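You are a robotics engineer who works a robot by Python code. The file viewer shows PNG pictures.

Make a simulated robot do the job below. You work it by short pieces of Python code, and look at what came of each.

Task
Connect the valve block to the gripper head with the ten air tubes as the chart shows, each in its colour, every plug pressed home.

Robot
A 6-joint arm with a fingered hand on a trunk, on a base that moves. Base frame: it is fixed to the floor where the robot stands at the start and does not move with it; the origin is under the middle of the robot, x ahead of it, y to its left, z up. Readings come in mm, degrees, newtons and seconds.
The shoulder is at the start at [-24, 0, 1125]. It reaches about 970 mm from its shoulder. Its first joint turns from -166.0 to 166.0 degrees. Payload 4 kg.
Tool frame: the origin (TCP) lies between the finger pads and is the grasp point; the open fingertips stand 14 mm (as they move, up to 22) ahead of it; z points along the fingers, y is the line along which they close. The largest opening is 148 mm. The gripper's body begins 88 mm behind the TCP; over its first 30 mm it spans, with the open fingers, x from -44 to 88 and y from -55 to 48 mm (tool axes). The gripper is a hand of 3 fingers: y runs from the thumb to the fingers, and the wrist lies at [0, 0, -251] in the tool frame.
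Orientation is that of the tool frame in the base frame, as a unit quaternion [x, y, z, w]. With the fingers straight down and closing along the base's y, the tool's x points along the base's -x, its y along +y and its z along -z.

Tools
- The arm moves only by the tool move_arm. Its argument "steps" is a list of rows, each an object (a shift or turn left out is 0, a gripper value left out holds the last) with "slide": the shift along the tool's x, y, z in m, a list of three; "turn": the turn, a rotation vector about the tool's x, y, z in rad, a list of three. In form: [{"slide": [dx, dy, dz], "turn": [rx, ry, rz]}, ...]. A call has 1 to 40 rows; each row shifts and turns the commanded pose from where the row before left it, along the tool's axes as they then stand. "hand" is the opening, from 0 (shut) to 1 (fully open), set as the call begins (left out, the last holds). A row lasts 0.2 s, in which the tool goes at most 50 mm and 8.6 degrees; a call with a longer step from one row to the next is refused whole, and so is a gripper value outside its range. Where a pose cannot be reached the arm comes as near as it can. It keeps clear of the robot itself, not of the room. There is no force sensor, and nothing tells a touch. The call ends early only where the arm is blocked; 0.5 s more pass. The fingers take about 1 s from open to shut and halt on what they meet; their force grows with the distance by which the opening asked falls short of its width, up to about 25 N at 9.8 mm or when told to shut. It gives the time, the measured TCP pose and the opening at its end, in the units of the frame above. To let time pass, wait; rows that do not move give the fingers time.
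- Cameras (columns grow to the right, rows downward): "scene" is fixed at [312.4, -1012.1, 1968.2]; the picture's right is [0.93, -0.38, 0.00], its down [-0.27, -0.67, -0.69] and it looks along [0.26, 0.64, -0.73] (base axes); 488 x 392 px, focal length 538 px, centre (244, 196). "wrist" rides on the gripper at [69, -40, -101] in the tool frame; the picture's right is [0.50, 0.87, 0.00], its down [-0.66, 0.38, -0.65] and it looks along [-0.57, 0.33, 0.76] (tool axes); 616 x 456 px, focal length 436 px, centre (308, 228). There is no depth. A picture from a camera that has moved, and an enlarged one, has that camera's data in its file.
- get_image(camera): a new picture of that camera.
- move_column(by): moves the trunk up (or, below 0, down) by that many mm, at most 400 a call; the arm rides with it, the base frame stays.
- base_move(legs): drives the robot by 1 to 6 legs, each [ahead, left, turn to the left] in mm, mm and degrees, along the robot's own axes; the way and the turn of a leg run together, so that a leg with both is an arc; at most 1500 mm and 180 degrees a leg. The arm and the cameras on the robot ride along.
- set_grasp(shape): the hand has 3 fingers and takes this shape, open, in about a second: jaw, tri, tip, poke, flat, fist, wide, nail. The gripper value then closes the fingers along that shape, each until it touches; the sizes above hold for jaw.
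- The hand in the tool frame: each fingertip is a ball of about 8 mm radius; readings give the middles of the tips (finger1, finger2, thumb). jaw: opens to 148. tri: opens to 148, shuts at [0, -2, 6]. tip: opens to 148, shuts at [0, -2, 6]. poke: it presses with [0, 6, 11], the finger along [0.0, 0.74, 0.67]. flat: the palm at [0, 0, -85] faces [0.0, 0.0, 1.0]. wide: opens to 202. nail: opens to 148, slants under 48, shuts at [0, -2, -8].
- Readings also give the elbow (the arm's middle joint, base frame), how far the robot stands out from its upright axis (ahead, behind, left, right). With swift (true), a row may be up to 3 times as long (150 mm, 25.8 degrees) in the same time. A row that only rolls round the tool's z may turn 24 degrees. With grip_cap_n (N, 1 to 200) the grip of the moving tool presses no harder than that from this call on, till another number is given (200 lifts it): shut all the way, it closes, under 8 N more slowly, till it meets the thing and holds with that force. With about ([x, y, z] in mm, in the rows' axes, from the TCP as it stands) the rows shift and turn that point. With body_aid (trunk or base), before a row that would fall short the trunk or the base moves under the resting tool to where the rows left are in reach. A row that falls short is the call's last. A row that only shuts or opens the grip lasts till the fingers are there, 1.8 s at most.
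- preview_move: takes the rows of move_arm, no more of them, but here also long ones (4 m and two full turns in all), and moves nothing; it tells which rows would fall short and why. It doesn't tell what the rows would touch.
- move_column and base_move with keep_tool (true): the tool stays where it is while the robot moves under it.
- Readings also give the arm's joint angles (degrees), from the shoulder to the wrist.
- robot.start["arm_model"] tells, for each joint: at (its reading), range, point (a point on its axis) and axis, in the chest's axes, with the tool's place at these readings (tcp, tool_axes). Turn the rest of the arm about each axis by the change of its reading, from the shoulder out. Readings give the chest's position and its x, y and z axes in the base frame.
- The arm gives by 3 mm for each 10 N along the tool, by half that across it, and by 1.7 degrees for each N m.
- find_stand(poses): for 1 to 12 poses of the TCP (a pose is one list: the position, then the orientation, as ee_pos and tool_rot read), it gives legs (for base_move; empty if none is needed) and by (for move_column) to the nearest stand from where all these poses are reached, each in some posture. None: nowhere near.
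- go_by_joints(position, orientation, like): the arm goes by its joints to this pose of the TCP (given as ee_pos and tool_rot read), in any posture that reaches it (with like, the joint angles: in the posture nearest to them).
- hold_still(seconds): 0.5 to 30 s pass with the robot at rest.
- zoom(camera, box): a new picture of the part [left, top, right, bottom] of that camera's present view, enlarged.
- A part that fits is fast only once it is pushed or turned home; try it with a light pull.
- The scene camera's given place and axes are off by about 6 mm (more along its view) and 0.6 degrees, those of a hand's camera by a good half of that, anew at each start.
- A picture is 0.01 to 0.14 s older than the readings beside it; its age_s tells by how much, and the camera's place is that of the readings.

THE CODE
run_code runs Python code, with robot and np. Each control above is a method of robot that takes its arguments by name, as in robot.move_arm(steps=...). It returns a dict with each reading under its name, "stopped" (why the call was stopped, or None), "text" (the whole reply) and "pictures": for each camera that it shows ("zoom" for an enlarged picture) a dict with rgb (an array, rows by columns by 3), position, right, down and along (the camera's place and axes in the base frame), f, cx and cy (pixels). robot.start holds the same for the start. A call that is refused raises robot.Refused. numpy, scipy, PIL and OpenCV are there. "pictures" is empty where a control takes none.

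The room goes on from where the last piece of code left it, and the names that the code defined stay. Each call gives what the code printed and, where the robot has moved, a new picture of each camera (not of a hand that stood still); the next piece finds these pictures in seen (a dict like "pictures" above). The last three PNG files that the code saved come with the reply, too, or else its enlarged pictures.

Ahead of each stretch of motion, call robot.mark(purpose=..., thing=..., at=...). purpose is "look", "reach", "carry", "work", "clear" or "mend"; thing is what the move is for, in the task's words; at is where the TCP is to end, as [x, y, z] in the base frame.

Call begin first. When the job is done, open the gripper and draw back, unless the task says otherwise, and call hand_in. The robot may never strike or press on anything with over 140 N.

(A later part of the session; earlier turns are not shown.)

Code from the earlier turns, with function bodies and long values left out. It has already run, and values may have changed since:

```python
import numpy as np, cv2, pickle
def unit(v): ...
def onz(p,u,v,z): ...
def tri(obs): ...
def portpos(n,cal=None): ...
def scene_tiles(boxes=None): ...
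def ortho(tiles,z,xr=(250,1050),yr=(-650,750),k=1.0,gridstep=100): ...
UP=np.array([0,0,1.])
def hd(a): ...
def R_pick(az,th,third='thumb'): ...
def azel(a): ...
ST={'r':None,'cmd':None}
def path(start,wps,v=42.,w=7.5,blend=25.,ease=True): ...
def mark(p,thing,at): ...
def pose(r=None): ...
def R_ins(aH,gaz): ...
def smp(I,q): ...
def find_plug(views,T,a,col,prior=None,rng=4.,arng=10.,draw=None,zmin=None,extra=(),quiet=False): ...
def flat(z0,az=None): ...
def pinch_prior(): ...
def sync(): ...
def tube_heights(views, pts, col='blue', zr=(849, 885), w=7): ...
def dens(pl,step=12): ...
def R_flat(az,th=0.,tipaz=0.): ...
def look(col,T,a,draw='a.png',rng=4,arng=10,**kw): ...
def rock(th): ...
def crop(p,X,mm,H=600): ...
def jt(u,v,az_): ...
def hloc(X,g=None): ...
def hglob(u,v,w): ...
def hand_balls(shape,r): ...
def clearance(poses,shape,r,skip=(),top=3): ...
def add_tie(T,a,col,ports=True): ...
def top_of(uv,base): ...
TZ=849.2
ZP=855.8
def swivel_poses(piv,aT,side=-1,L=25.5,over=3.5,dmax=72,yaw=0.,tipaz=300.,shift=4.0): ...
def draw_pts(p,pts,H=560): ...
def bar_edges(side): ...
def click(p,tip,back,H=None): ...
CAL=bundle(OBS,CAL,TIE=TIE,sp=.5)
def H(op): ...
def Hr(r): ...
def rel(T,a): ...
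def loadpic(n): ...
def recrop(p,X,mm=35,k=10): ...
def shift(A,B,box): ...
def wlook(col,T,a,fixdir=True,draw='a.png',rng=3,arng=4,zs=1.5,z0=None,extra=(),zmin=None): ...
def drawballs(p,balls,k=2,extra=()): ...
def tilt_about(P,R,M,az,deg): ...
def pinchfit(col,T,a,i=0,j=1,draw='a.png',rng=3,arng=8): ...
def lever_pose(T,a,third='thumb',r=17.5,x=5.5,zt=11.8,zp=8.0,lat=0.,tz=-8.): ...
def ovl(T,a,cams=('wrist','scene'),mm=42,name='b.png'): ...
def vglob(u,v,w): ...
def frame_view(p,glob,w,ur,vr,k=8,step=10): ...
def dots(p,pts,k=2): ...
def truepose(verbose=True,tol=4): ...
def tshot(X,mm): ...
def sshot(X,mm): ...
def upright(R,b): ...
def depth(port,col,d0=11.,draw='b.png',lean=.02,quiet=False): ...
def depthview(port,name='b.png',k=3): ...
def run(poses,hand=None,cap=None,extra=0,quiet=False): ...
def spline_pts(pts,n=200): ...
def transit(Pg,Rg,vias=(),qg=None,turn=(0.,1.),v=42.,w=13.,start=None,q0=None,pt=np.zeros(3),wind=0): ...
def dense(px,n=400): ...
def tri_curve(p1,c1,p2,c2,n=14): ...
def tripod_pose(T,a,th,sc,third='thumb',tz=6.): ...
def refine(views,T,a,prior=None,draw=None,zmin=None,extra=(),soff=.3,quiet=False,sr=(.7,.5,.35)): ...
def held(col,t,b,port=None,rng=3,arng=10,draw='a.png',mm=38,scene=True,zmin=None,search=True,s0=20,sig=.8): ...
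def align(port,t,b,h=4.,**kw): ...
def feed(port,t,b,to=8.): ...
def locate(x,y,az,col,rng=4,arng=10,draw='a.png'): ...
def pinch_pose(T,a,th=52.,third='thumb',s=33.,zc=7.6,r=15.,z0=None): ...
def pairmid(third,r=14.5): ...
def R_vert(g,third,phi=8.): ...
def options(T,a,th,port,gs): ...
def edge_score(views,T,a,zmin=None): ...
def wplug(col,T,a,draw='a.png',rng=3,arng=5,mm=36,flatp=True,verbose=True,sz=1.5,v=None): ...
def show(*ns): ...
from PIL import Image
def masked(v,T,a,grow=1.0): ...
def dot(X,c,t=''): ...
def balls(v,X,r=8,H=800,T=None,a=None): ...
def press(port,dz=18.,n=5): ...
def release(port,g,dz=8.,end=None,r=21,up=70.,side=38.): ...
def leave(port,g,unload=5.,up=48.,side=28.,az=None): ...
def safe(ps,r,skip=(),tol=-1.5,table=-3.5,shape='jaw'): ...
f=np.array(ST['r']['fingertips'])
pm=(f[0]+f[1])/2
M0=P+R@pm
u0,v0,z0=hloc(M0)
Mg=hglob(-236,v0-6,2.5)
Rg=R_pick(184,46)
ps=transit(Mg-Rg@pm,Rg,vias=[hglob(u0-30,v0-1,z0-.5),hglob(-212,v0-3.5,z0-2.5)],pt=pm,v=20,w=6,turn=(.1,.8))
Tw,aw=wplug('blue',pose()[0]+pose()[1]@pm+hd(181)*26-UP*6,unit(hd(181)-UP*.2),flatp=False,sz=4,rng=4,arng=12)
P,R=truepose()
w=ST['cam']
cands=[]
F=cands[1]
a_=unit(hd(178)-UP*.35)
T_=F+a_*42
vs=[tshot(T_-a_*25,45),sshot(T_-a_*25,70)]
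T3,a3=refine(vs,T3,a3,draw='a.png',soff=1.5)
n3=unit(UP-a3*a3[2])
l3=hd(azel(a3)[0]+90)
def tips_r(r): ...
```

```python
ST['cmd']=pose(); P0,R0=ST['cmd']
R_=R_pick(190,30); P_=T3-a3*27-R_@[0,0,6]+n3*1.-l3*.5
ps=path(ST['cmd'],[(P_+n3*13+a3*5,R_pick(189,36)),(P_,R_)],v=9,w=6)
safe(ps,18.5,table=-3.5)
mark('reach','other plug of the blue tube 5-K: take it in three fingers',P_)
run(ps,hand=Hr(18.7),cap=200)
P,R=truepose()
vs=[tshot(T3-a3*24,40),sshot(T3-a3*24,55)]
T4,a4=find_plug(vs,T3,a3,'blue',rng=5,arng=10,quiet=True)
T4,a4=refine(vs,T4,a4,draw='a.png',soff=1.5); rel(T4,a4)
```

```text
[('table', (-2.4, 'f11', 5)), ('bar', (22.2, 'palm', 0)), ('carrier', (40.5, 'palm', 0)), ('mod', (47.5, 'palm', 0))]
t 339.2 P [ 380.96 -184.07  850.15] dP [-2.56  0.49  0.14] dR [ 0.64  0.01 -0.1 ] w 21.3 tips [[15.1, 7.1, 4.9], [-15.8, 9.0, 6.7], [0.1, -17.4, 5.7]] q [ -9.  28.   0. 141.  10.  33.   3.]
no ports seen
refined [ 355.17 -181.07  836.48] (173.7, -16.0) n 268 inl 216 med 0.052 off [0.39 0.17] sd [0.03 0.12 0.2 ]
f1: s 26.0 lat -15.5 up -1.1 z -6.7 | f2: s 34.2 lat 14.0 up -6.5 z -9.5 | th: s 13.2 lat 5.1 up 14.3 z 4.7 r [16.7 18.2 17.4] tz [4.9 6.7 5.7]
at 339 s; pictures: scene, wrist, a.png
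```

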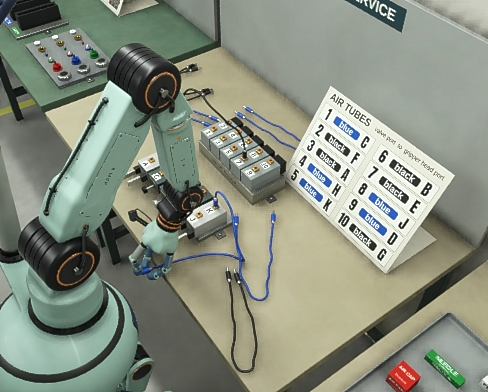

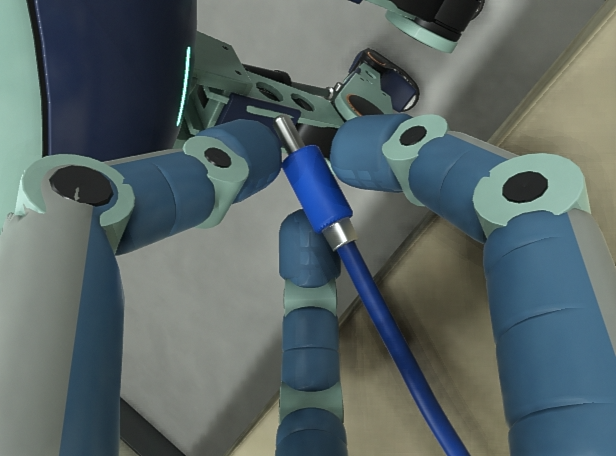

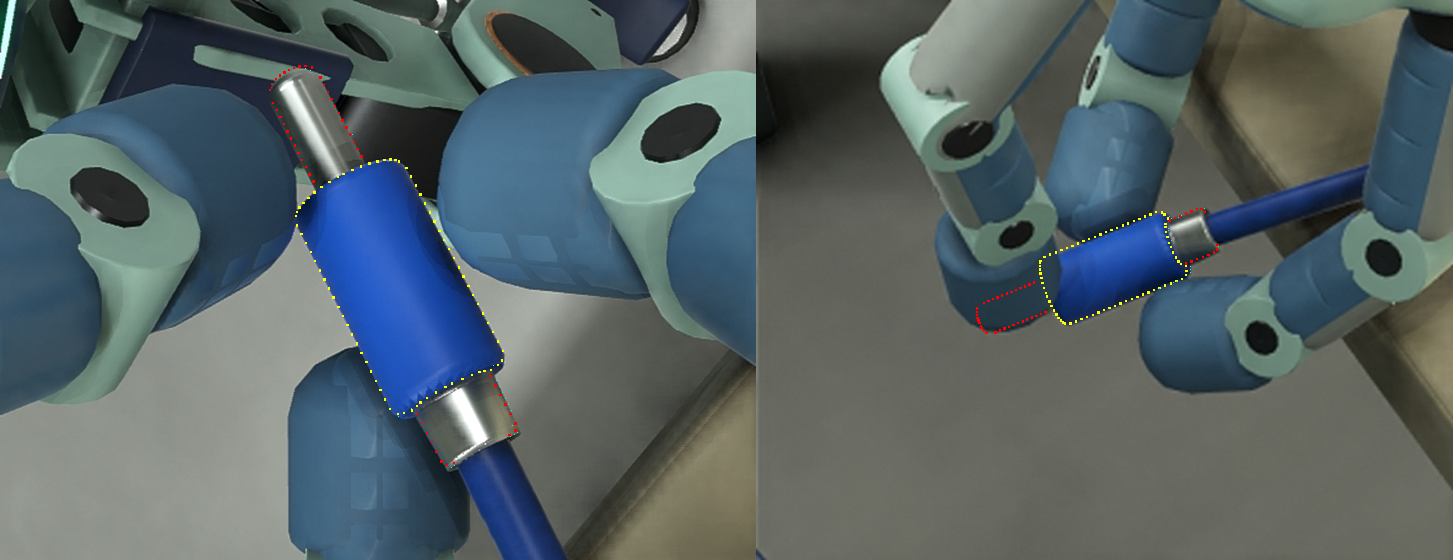

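```python
Pc,Rc=ST['cmd']
run([(Pc-a4*1.5,Rc)],hand=0,cap=14,extra=2)
f=np.array(ST['r']['fingertips']); print([round(np.linalg.norm(f[i]-f[j]),1) for i,j in((0,1),(0,2),(1,2))])
P,R=pose(); b=R.T@unit(a4-UP*.2); t=f.mean(0)+b*27
t,b=held('blue',t,b,rng=5,arng=20)
```

```text
t 340.3 P [ 383.77 -185.58  850.21] dP [-1.19 -0.86 -0.21] dR [-0.05  0.24  0.01] w 11.1 tips [[12.2, 4.9, 6.1], [-10.5, 5.4, 5.2], [0.1, -9.4, 2.7]] q [ -9.  28.   0. 140.  10.  34.   4.]
[np.float64(22.7), np.float64(19.0), np.float64(18.4)]
no ports seen
refined [ 361.49 -184.46  833.08] (-176.2, -27.4) n 194 inl 126 med 0.086 off [-0.97  0.69] sd [0.05 0.17 0.28]
held: tip [  4.87 -10.18  25.76] dir [ 0.1  -0.53  0.84] phi 32.7 finger s [23.86 27.06 20.29] dist [ 9.93 13.02 11.98]
at 343 s; pictures: scene, wrist, a.png
```

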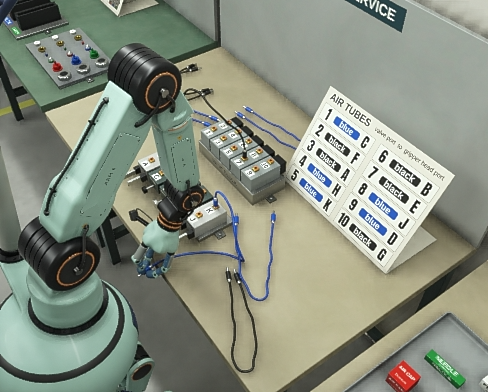

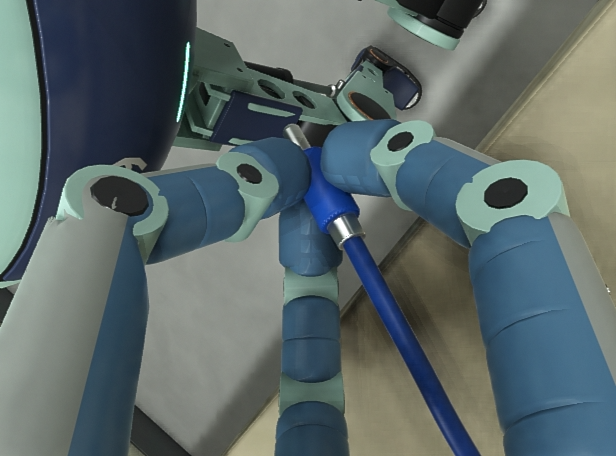

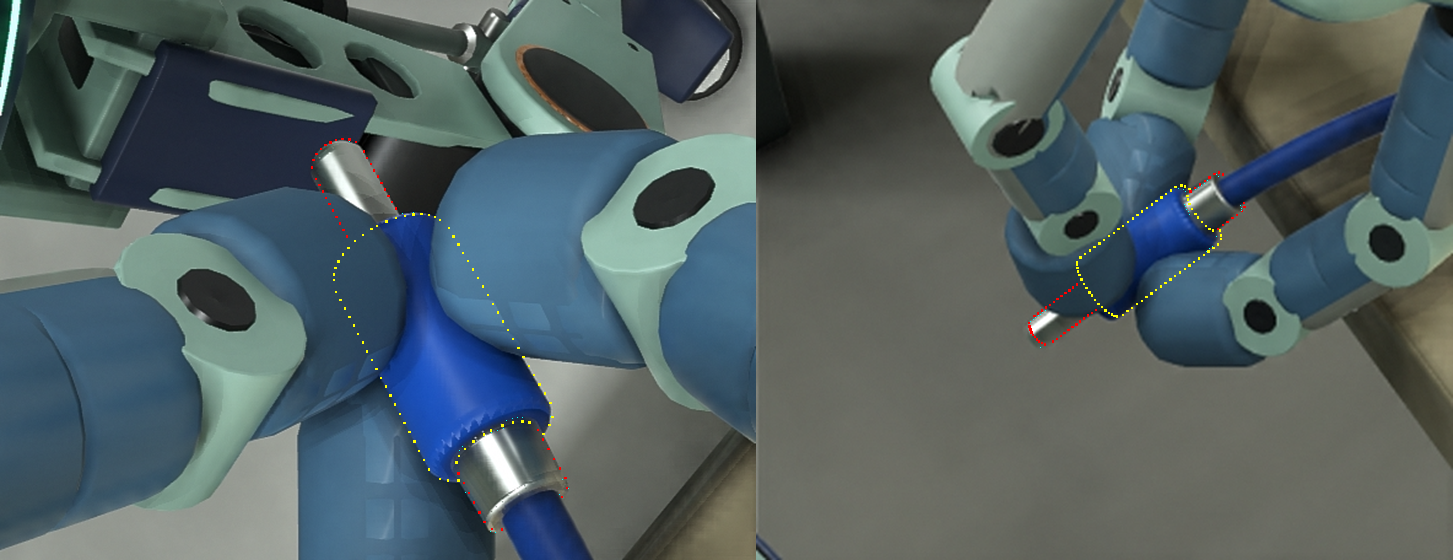

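```python
tiles=scene_tiles([[170,100,292,198],[190,180,312,278],[190,250,312,348]])
ortho(tiles[1:],ZP,(380,820),(-440,-30),2.0,50).save('a.png')
Image.fromarray(tiles[0]['rgb']).resize((976,784),Image.LANCZOS).save('b.png')
Image.fromarray(tiles[1]['rgb']).resize((976,784),Image.LANCZOS).save('c.png')
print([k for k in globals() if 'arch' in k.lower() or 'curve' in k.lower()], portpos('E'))
r=robot.hold_still(seconds=0.5); ST['r']=r; f=np.array(r['fingertips']); print(r['time'],f,[round(np.linalg.norm(f[i]-f[j]),1) for i,j in((0,1),(0,2),(1,2))])
```

```text
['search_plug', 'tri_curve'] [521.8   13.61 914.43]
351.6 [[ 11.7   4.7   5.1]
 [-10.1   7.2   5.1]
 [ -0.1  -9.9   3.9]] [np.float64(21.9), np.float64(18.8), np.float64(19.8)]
at 352 s; pictures: scene, wrist, a.png, b.png, c.png
```

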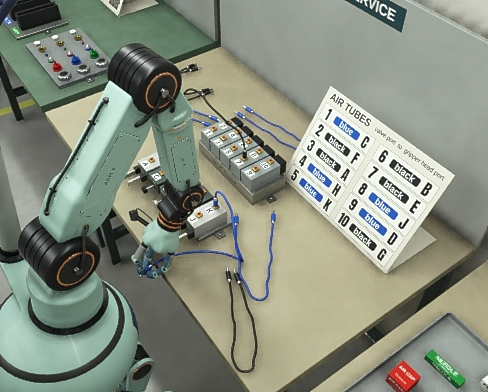

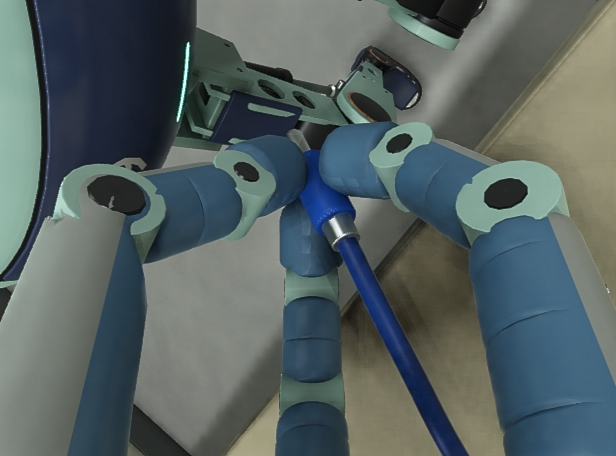

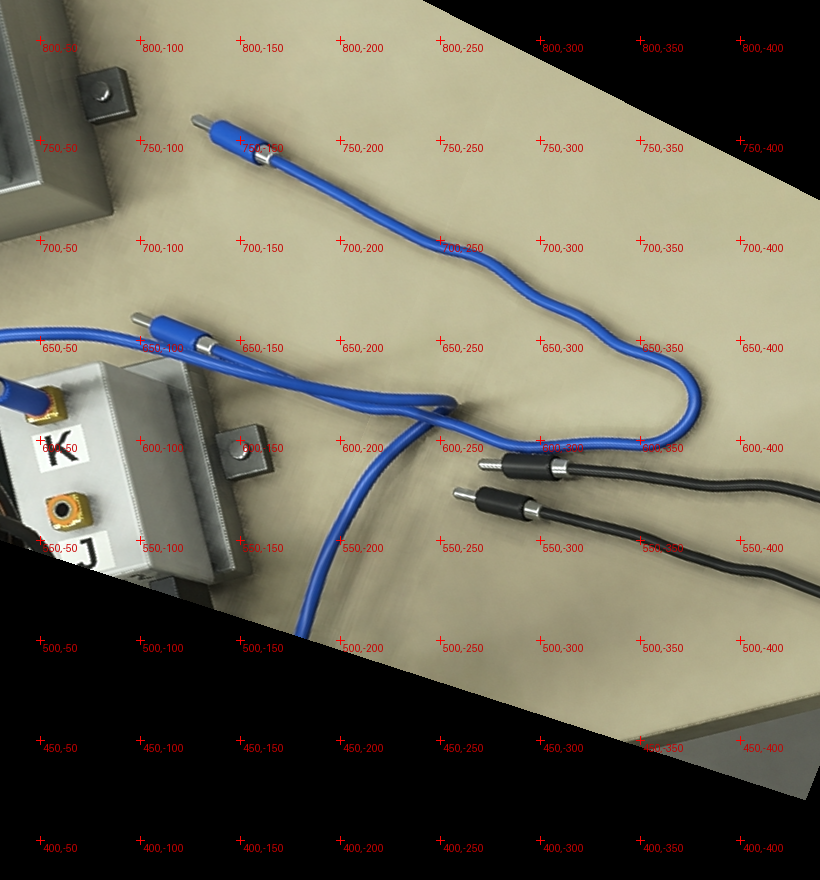

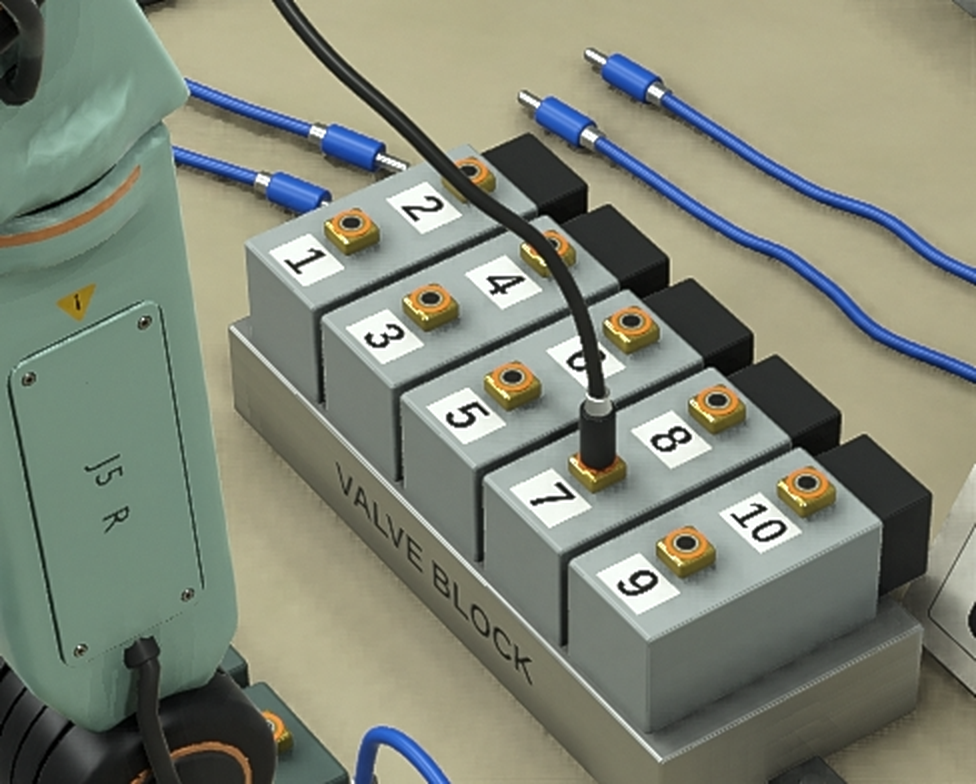

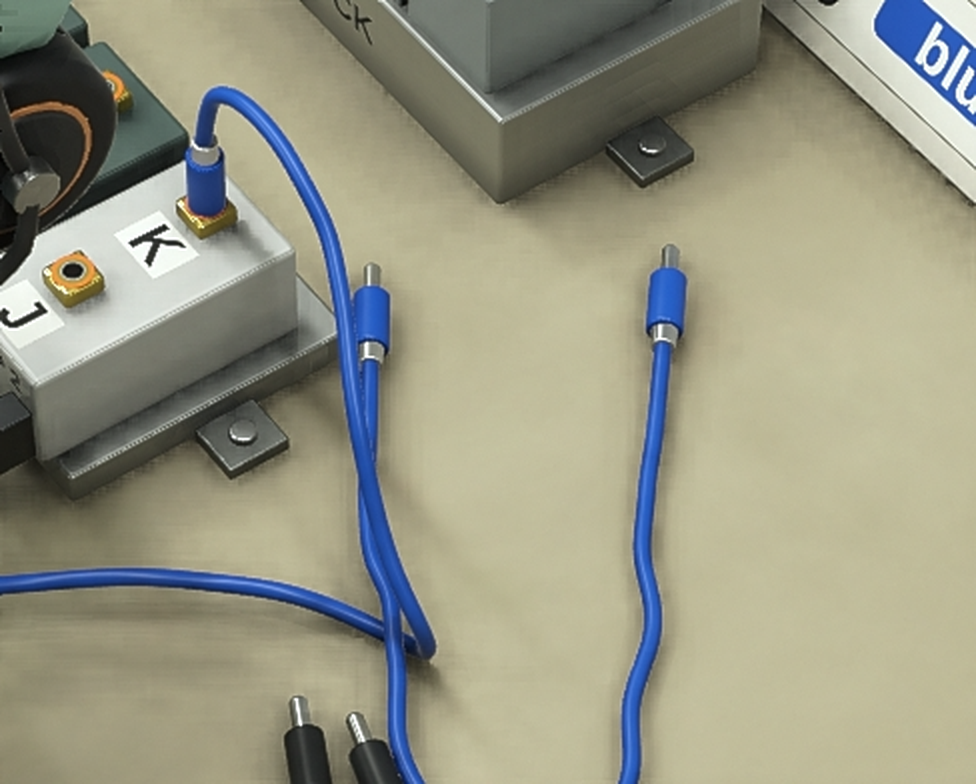

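```python
t,b=held('blue',t,b,rng=3,arng=12,draw=None)
ST['cmd']=pose(); P,R=pose(); tip0=P+R@t
q=portpos('5'); bb=unit(b+np.array([0,.06,0])); Rg=R_ins(bb,298); Pg=q+UP*14-Rg@t
ps=transit(Pg,Rg,vias=[tip0+[10,0,60],np.array([470,-180,1000.]),np.array([640,-110,1085.]),np.array([738,-5,1105.]),q+[12,6,85]],pt=t,v=52,w=8,turn=(0.03,.9))
safe(ps[1:],12)
print([(p+r@t).round().tolist() for p,r in ps])
mark('carry','other plug of the blue tube to port 5',Pg)
run(ps,extra=1)
t,b=held('blue',t,bb,port='5',rng=4,arng=20)
```

```text
no ports seen
refined [ 363.6  -187.41  828.96] (-171.7, -37.5) n 182 inl 146 med 0.058 off [-1.1  -0.58] sd [0.05 0.19 0.33]
held: tip [ 1.63 -6.65 28.55] dir [ 0.02 -0.38  0.93] phi 22.2 finger s [25.74 27.22 21.63] dist [10.83 11.76 12.38]
transit rows 18 roll 73.0 end [-30.  39.   0.  73. -24.  69. 111.] min [-30.   5.   0.  63. -24.  34.   3.] max [ -9.  39.   0. 141.  10.  84. 111.] step 10.0
[('table', (18.5, 'f10', 0)), ('plug7', (28.3, 'f20', 16)), ('valve', (30.5, 'th0', 16)), ('bar', (36.5, 'f12', 0))]
[[365.0, -187.0, 836.0], [368.0, -187.0, 856.0], [380.0, -187.0, 887.0], [406.0, -185.0, 925.0], [438.0, -182.0, 961.0], [474.0, -174.0, 993.0], [513.0, -161.0, 1019.0], [553.0, -146.0, 1042.0], [594.0, -127.0, 1061.0], [633.0, -104.0, 1078.0], [670.0, -76.0, 1090.0], [703.0, -41.0, 1097.0], [728.0, -0.0, 1091.0], [732.0, 38.0, 1063.0], [726.0, 61.0, 1024.0], [721.0, 63.0, 991.0], [717.0, 61.0, 971.0], [716.0, 61.0, 964.0]]
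t 362.3 P [713.39  62.2  996.37] dP [-0.43 -0.67  2.74] dR [ 0.13 -0.05 -0.17] w 11.4 tips [[10.9, 6.2, 5.6], [-12.1, 4.3, 5.0], [-0.1, -9.9, 3.9]] q [-30.  39.   0.  72. -24.  69. 111.]
ports ['8', '10', 'H'] shift [-1.17  0.38 -0.42] rot [ 0.02  0.01 -0.04] res 0.05
refined [713.16  62.92 967.52] (119.5, -78.9) n 167 inl 108 med 0.097 off [0.57 0.02] sd [0.05 0.19 0.16]
held: tip [ 1.54 -9.02 26.93] dir [ 0.03 -0.5   0.87] phi 30.0 finger s [25.78 26.06 19.56] dist [10.47 12.86 12.3 ]
tip - port [-3.    2.08 17.08] lean [-5.43  9.59]
at 366 s; pictures: scene, wrist, a.png
```

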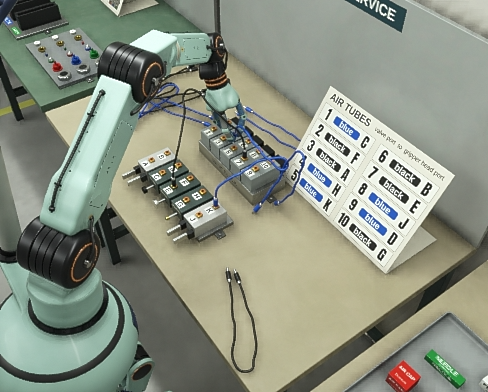

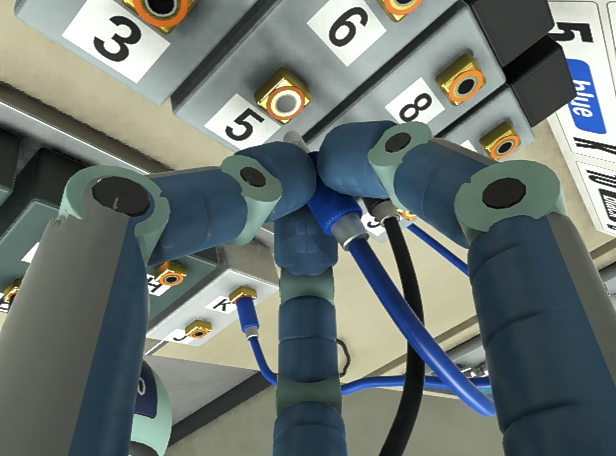

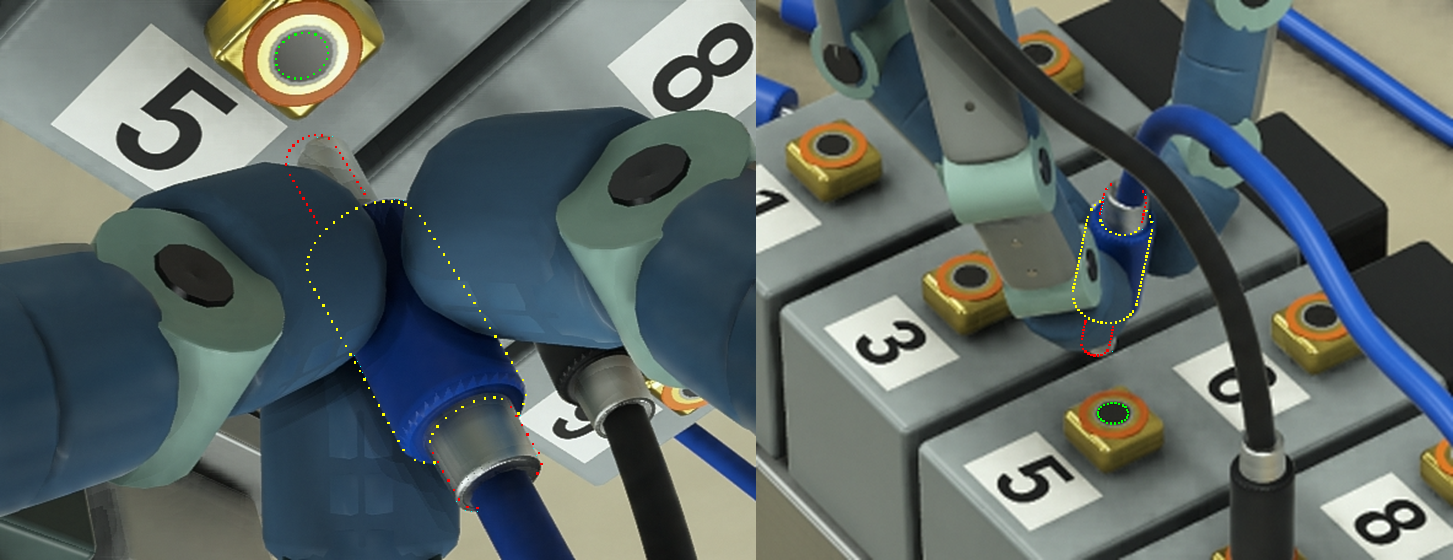

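```python
t,b=held('blue',t,b,port='5',rng=3,arng=10,search=False,draw=None)
mark('carry','other plug of the blue tube into port 5',pose()[0]-UP*22)
align('5',t,b,h=3.5)
t,b=held('blue',t,b,port='5',rng=3,arng=10,search=False)
```

```text
ports ['8', '10', 'H'] shift [-1.09  0.39 -0.46] rot [ 0.02  0.01 -0.04] res 0.05
refined [713.16  62.26 967.66] (126.7, -81.2) n 36 inl 20 med 0.108 off [-0.03  0.02] sd [0.09 0.47 0.37]
held: tip [ 1.21 -8.42 26.96] dir [ 0.01 -0.46  0.89] phi 27.6 finger s [25.6  25.48 19.76] dist [10.4  13.11 12.04]
tip - port [-3.    1.42 17.22] lean [-5.23  7.  ]
transit rows 4 roll 0.0 end [-33.  42.   0.  72. -33.  71. 119.] min [-33.  39.   0.  72. -33.  69. 111.] max [-30.  42.   0.  73. -24.  71. 119.] step 3.0
t 373.6 P [715.43  66.37 982.17] dP [2.7  1.76 0.43] dR [ 0.19 -0.24  0.05] w 0.0 tips [[4.4, 3.0, 5.8], [-6.2, 2.9, 6.1], [-0.6, -6.1, 5.5]] q [-33.  43.   0.  71. -32.  71. 119.]
ports ['3', '8', '10'] shift [-0.34 -1.78  0.16] rot [0.03 0.05 0.07] res 0.08
refined [719.16  59.78 954.31] (-68.2, -87.2) n 25 inl 16 med 0.074 off [ 0.17 -0.06] sd [0.08 0.33 0.22]
held: tip [ 1.06 -7.4  27.73] dir [-0.   -0.42  0.91] phi 24.8 finger s [24.28 23.93 20.73] dist [3.27 7.35 8.31]
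tip - port [ 2.99 -1.05  3.87] lean [ 1.03 -2.58]
at 374 s; pictures: scene, wrist, a.png
```

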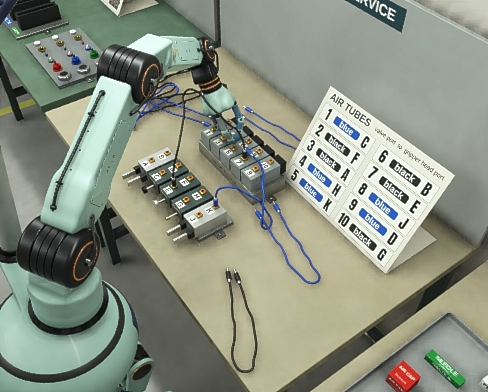

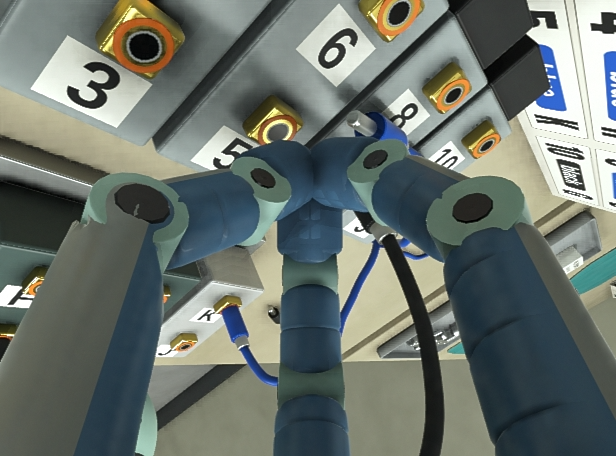

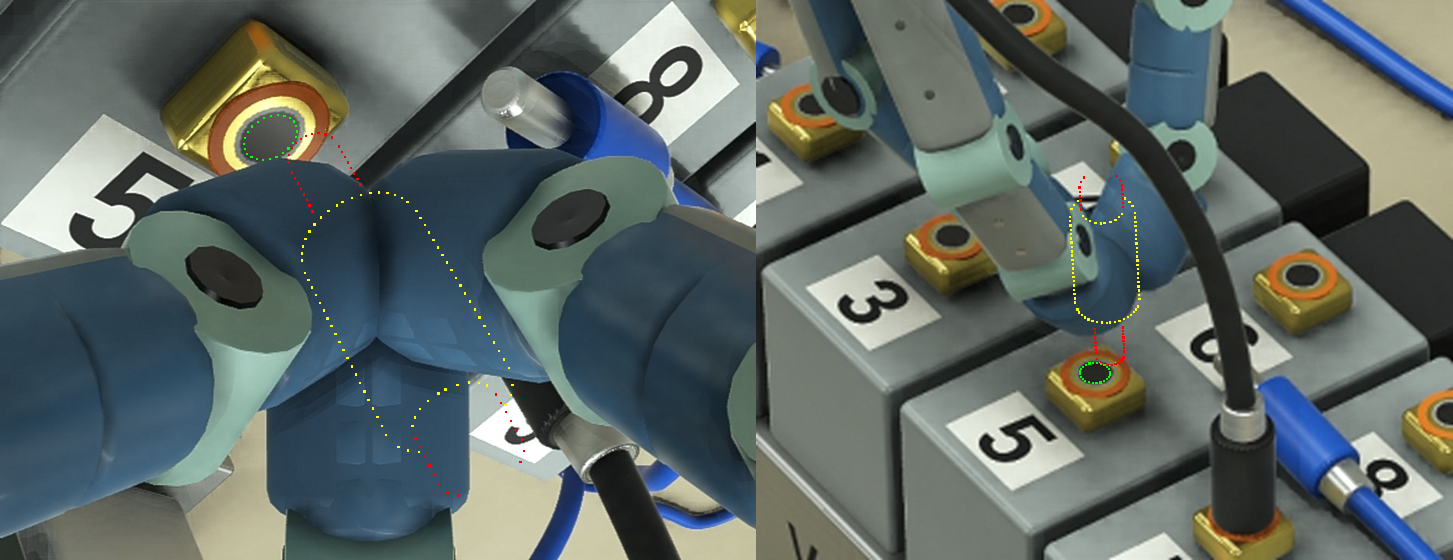

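```python
tiles=scene_tiles([[200,110,322,208],[200,170,332,275]])
Image.fromarray(tiles[0]['rgb']).resize((1220,980),Image.LANCZOS).save('a.png')
Image.fromarray(tiles[1]['rgb']).resize((1220,980),Image.LANCZOS).save('b.png')
w=robot.get_image(camera='wrist')['pictures']['wrist']; Image.fromarray(w['rgb']).resize((1232,912),Image.LANCZOS).save('c.png')
```

```text
at 374 s; pictures: a.png, b.png, c.png
```

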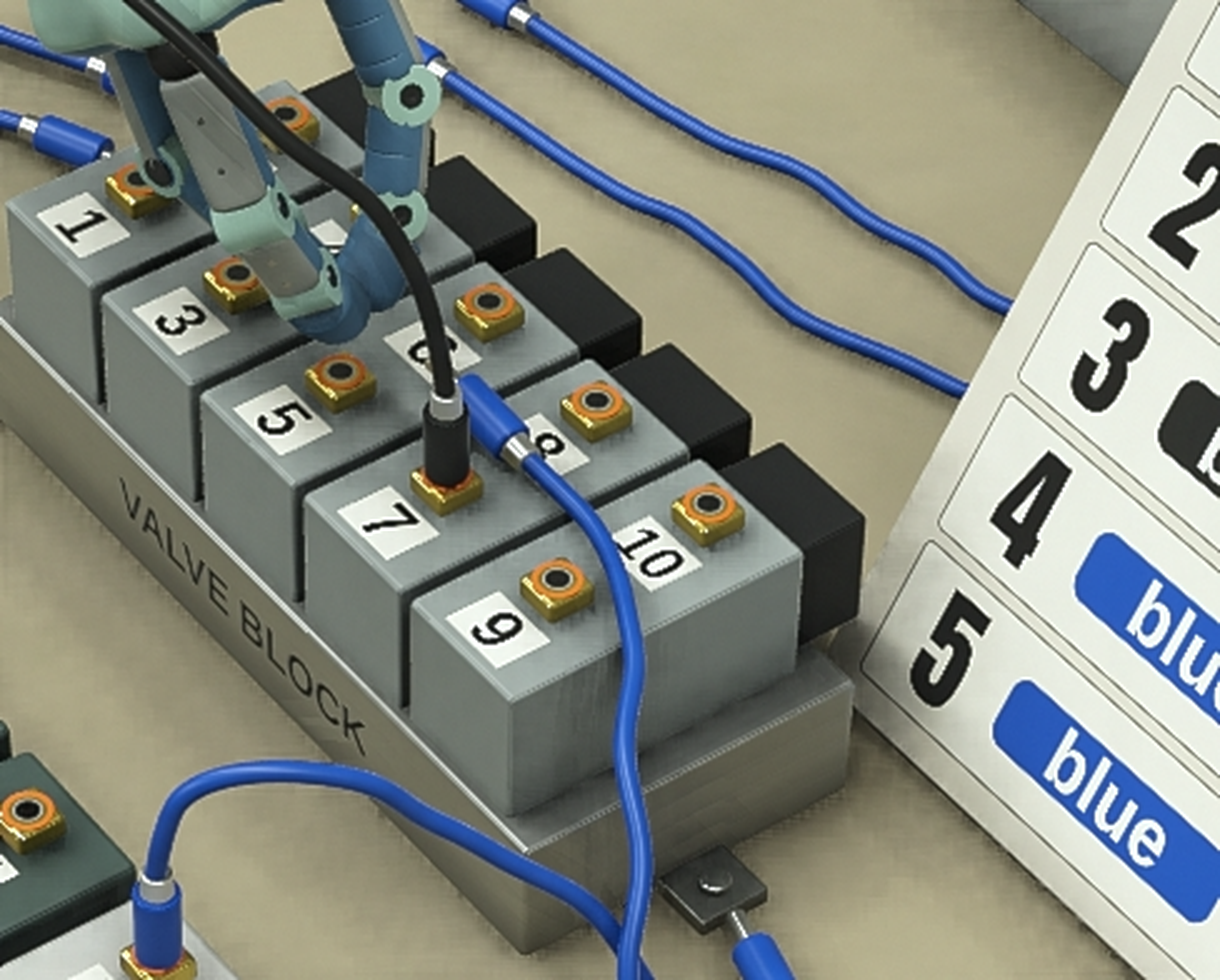

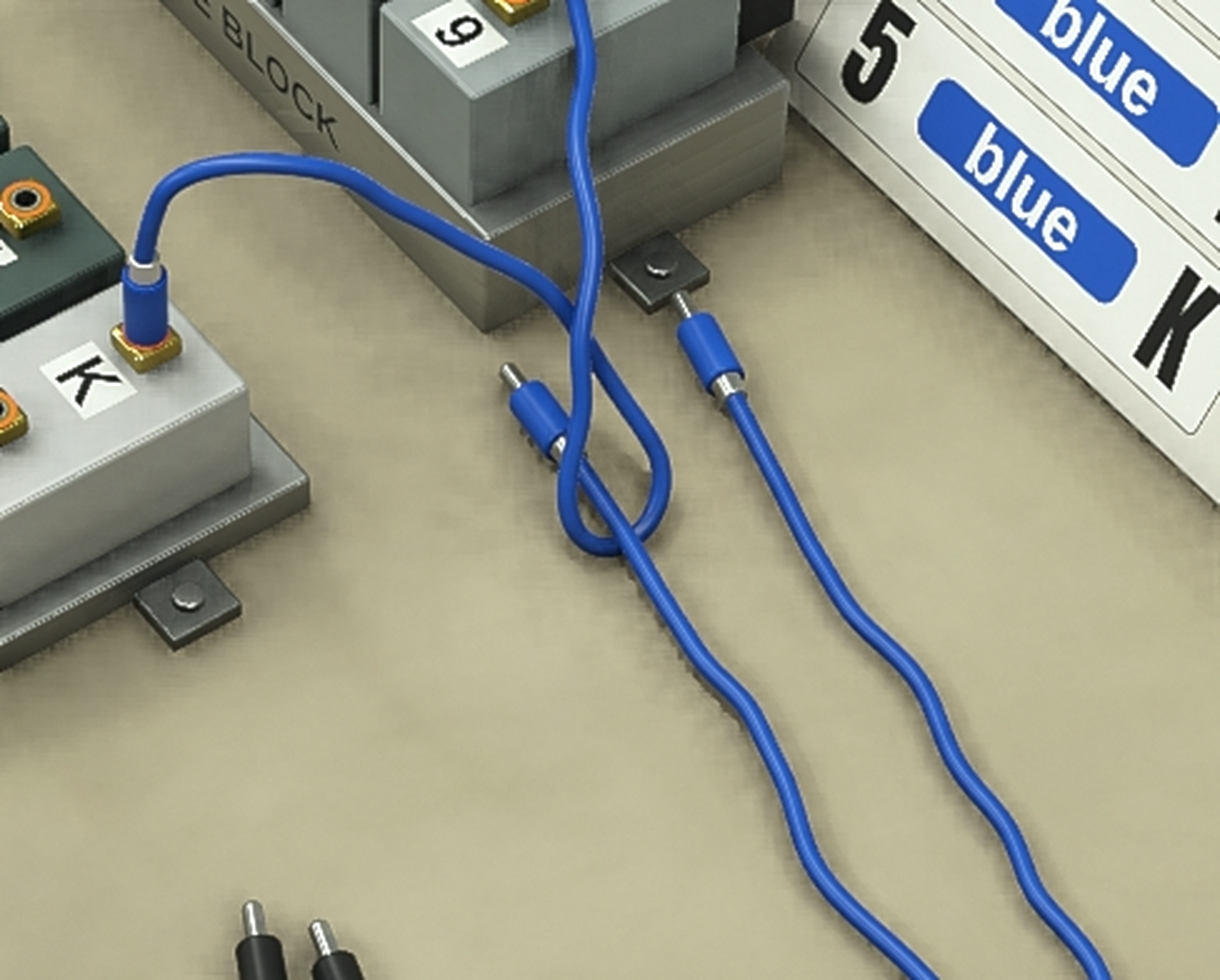

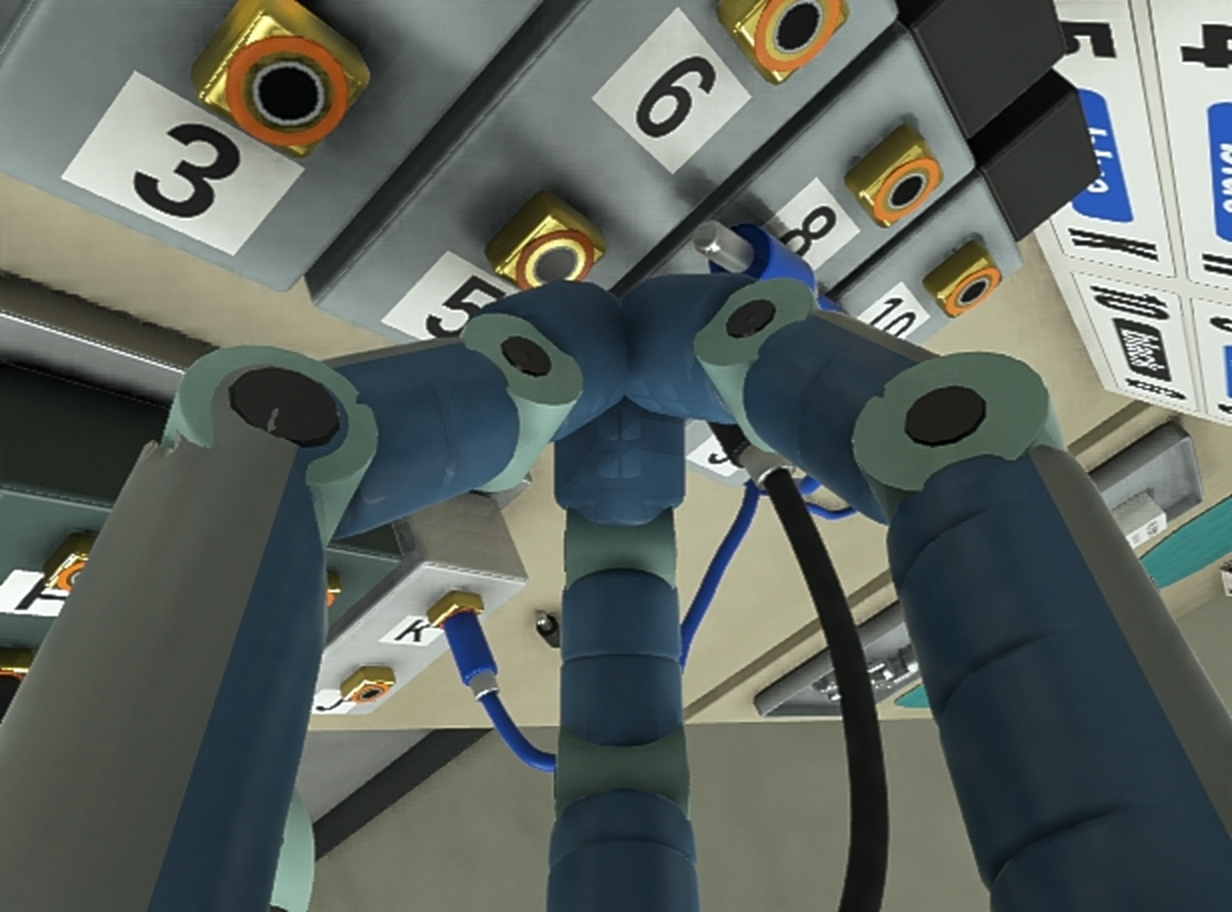

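```python
P,R=truepose(); w=ST['cam']
# first guess by triangulating the barrel's front centre
A=tri([(w,756/2,252/2),(tiles[0],470/2.5,392/2.5)]) if False else None
show('tri')
```

```text
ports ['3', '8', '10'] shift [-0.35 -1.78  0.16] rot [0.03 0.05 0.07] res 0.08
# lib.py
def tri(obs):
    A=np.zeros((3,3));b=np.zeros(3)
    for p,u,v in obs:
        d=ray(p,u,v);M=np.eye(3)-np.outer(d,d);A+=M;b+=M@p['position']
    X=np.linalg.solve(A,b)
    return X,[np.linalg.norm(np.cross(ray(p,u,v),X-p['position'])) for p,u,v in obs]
at 374 s; pictures: none, as the robot has not moved
```

```python
k=1220/tiles[0]['rgb'].shape[1]
A,e=tri([(w,756/2,256/2),(tiles[0],472/k,394/k)]); print(A,e,A[2]-TZ)
a_=unit(hd(105)+UP*.2); T_=A+a_*14
vs=[tshot(T_-a_*20,40),sshot(T_-a_*25,45)]
T5,a5=find_plug(vs,T_,a_,'blue',rng=5,arng=16,quiet=True)
T5,a5=refine(vs,T5,a5,draw='a.png',soff=.5); print(hloc(T5,CAL['V']),hloc(T5-a5*42,CAL['V']),hloc(portpos('7'),CAL['V']))
z=sshot(np.array([730,-135,ZP+10]),65); Image.fromarray(z['rgb']).resize((1220,980),Image.LANCZOS).save('b.png')
tiles2=scene_tiles([[225,170,347,268],[240,230,362,328]]); ortho(tiles2,ZP,(560,900),(-500,-40),2.2,50).save('c.png')
```

```text
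[746.56  35.56 952.91] [np.float64(0.2444124844478688), np.float64(0.24441248444799282)] 103.70670088799613
refined [740.06  51.66 955.41] (106.2, 9.2) n 225 inl 164 med 0.079 off [0.17 0.34] sd [0.06 0.34 0.29]
[ -4.94 -14.56 106.21] [ -3.07 -55.97  99.48] [-26.   -52.   101.24]
at 374 s; pictures: a.png, b.png, c.png
```

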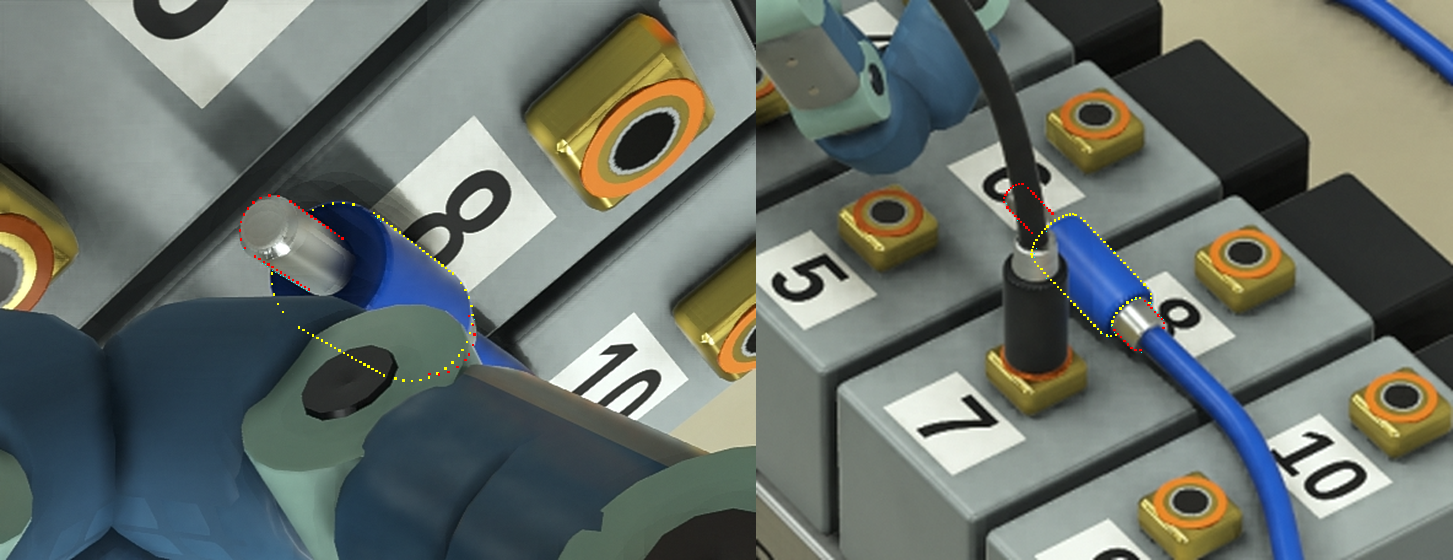

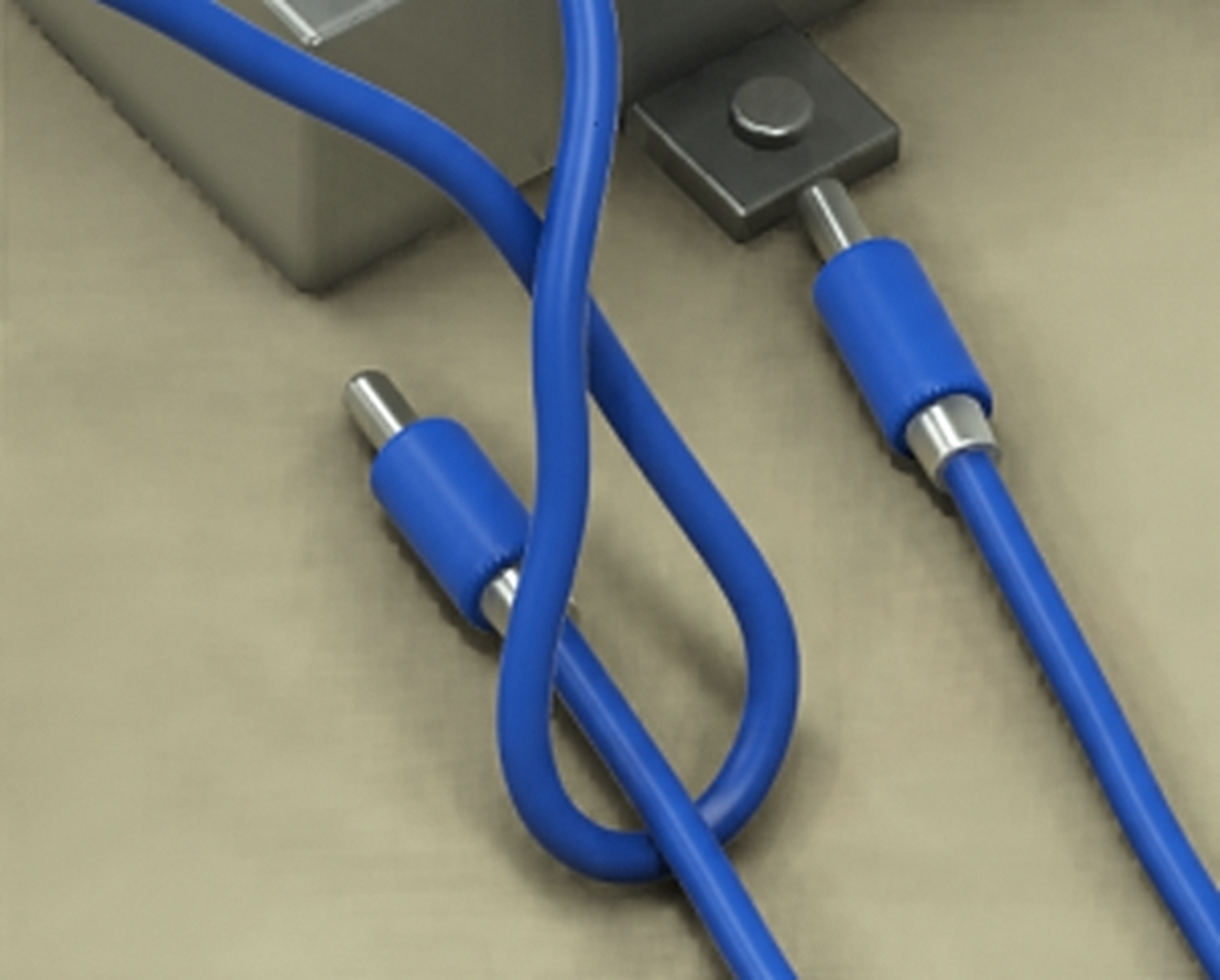

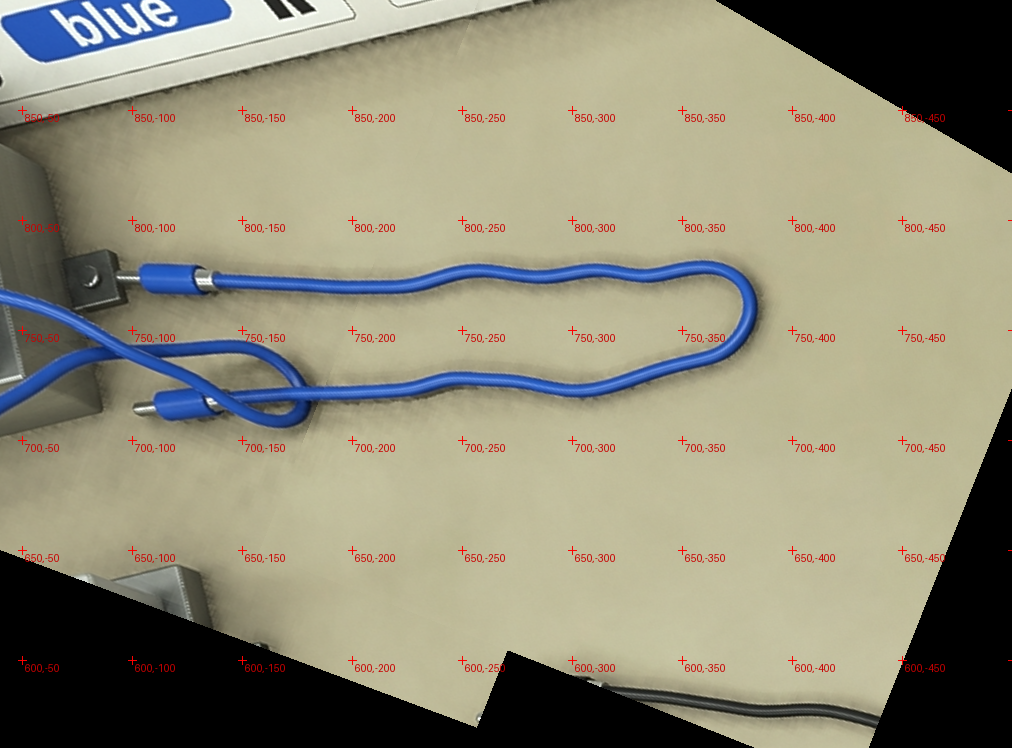

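```python
for px in [(545,474),(570,493),(592,517),(610,555),(622,595),(632,640),(632,700),(625,750),(632,810)]:
    print(px,[hloc(onz(tiles[0],px[0]/k,px[1]/k,TZ+z_),CAL['V']).round(1).tolist() for z_ in (90,96.3,100,105)])
show('tri_curve','dense')
z=tshot(vglob(0,-100,98),75); Image.fromarray(z['rgb']).resize((1232,912),Image.LANCZOS).save('a.png')
```

```text
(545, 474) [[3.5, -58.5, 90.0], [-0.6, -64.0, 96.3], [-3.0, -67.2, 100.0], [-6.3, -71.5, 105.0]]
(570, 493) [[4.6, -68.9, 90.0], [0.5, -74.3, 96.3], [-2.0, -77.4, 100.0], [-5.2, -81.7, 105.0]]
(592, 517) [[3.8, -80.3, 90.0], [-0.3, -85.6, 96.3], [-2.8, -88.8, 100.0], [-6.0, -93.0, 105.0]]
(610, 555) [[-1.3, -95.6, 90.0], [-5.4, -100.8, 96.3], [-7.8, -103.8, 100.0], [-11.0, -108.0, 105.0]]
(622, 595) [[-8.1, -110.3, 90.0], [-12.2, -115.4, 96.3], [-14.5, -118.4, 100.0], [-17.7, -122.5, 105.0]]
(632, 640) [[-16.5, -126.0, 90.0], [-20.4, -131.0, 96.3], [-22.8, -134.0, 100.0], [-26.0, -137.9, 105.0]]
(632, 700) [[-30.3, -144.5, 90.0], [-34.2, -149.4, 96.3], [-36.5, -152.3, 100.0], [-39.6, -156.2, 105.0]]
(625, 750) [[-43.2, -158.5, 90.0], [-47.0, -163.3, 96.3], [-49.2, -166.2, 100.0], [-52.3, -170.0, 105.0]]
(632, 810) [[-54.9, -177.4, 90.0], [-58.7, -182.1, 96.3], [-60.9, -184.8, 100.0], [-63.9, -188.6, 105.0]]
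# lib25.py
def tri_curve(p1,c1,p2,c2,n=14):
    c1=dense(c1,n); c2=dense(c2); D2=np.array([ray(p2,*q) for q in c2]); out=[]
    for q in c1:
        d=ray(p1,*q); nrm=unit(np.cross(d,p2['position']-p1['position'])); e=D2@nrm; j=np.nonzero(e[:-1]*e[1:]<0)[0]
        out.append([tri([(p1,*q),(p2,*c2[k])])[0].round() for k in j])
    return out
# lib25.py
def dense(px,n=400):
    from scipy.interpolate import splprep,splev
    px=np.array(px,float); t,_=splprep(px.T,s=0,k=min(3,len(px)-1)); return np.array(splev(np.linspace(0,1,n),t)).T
at 374 s; pictures: a.png
```

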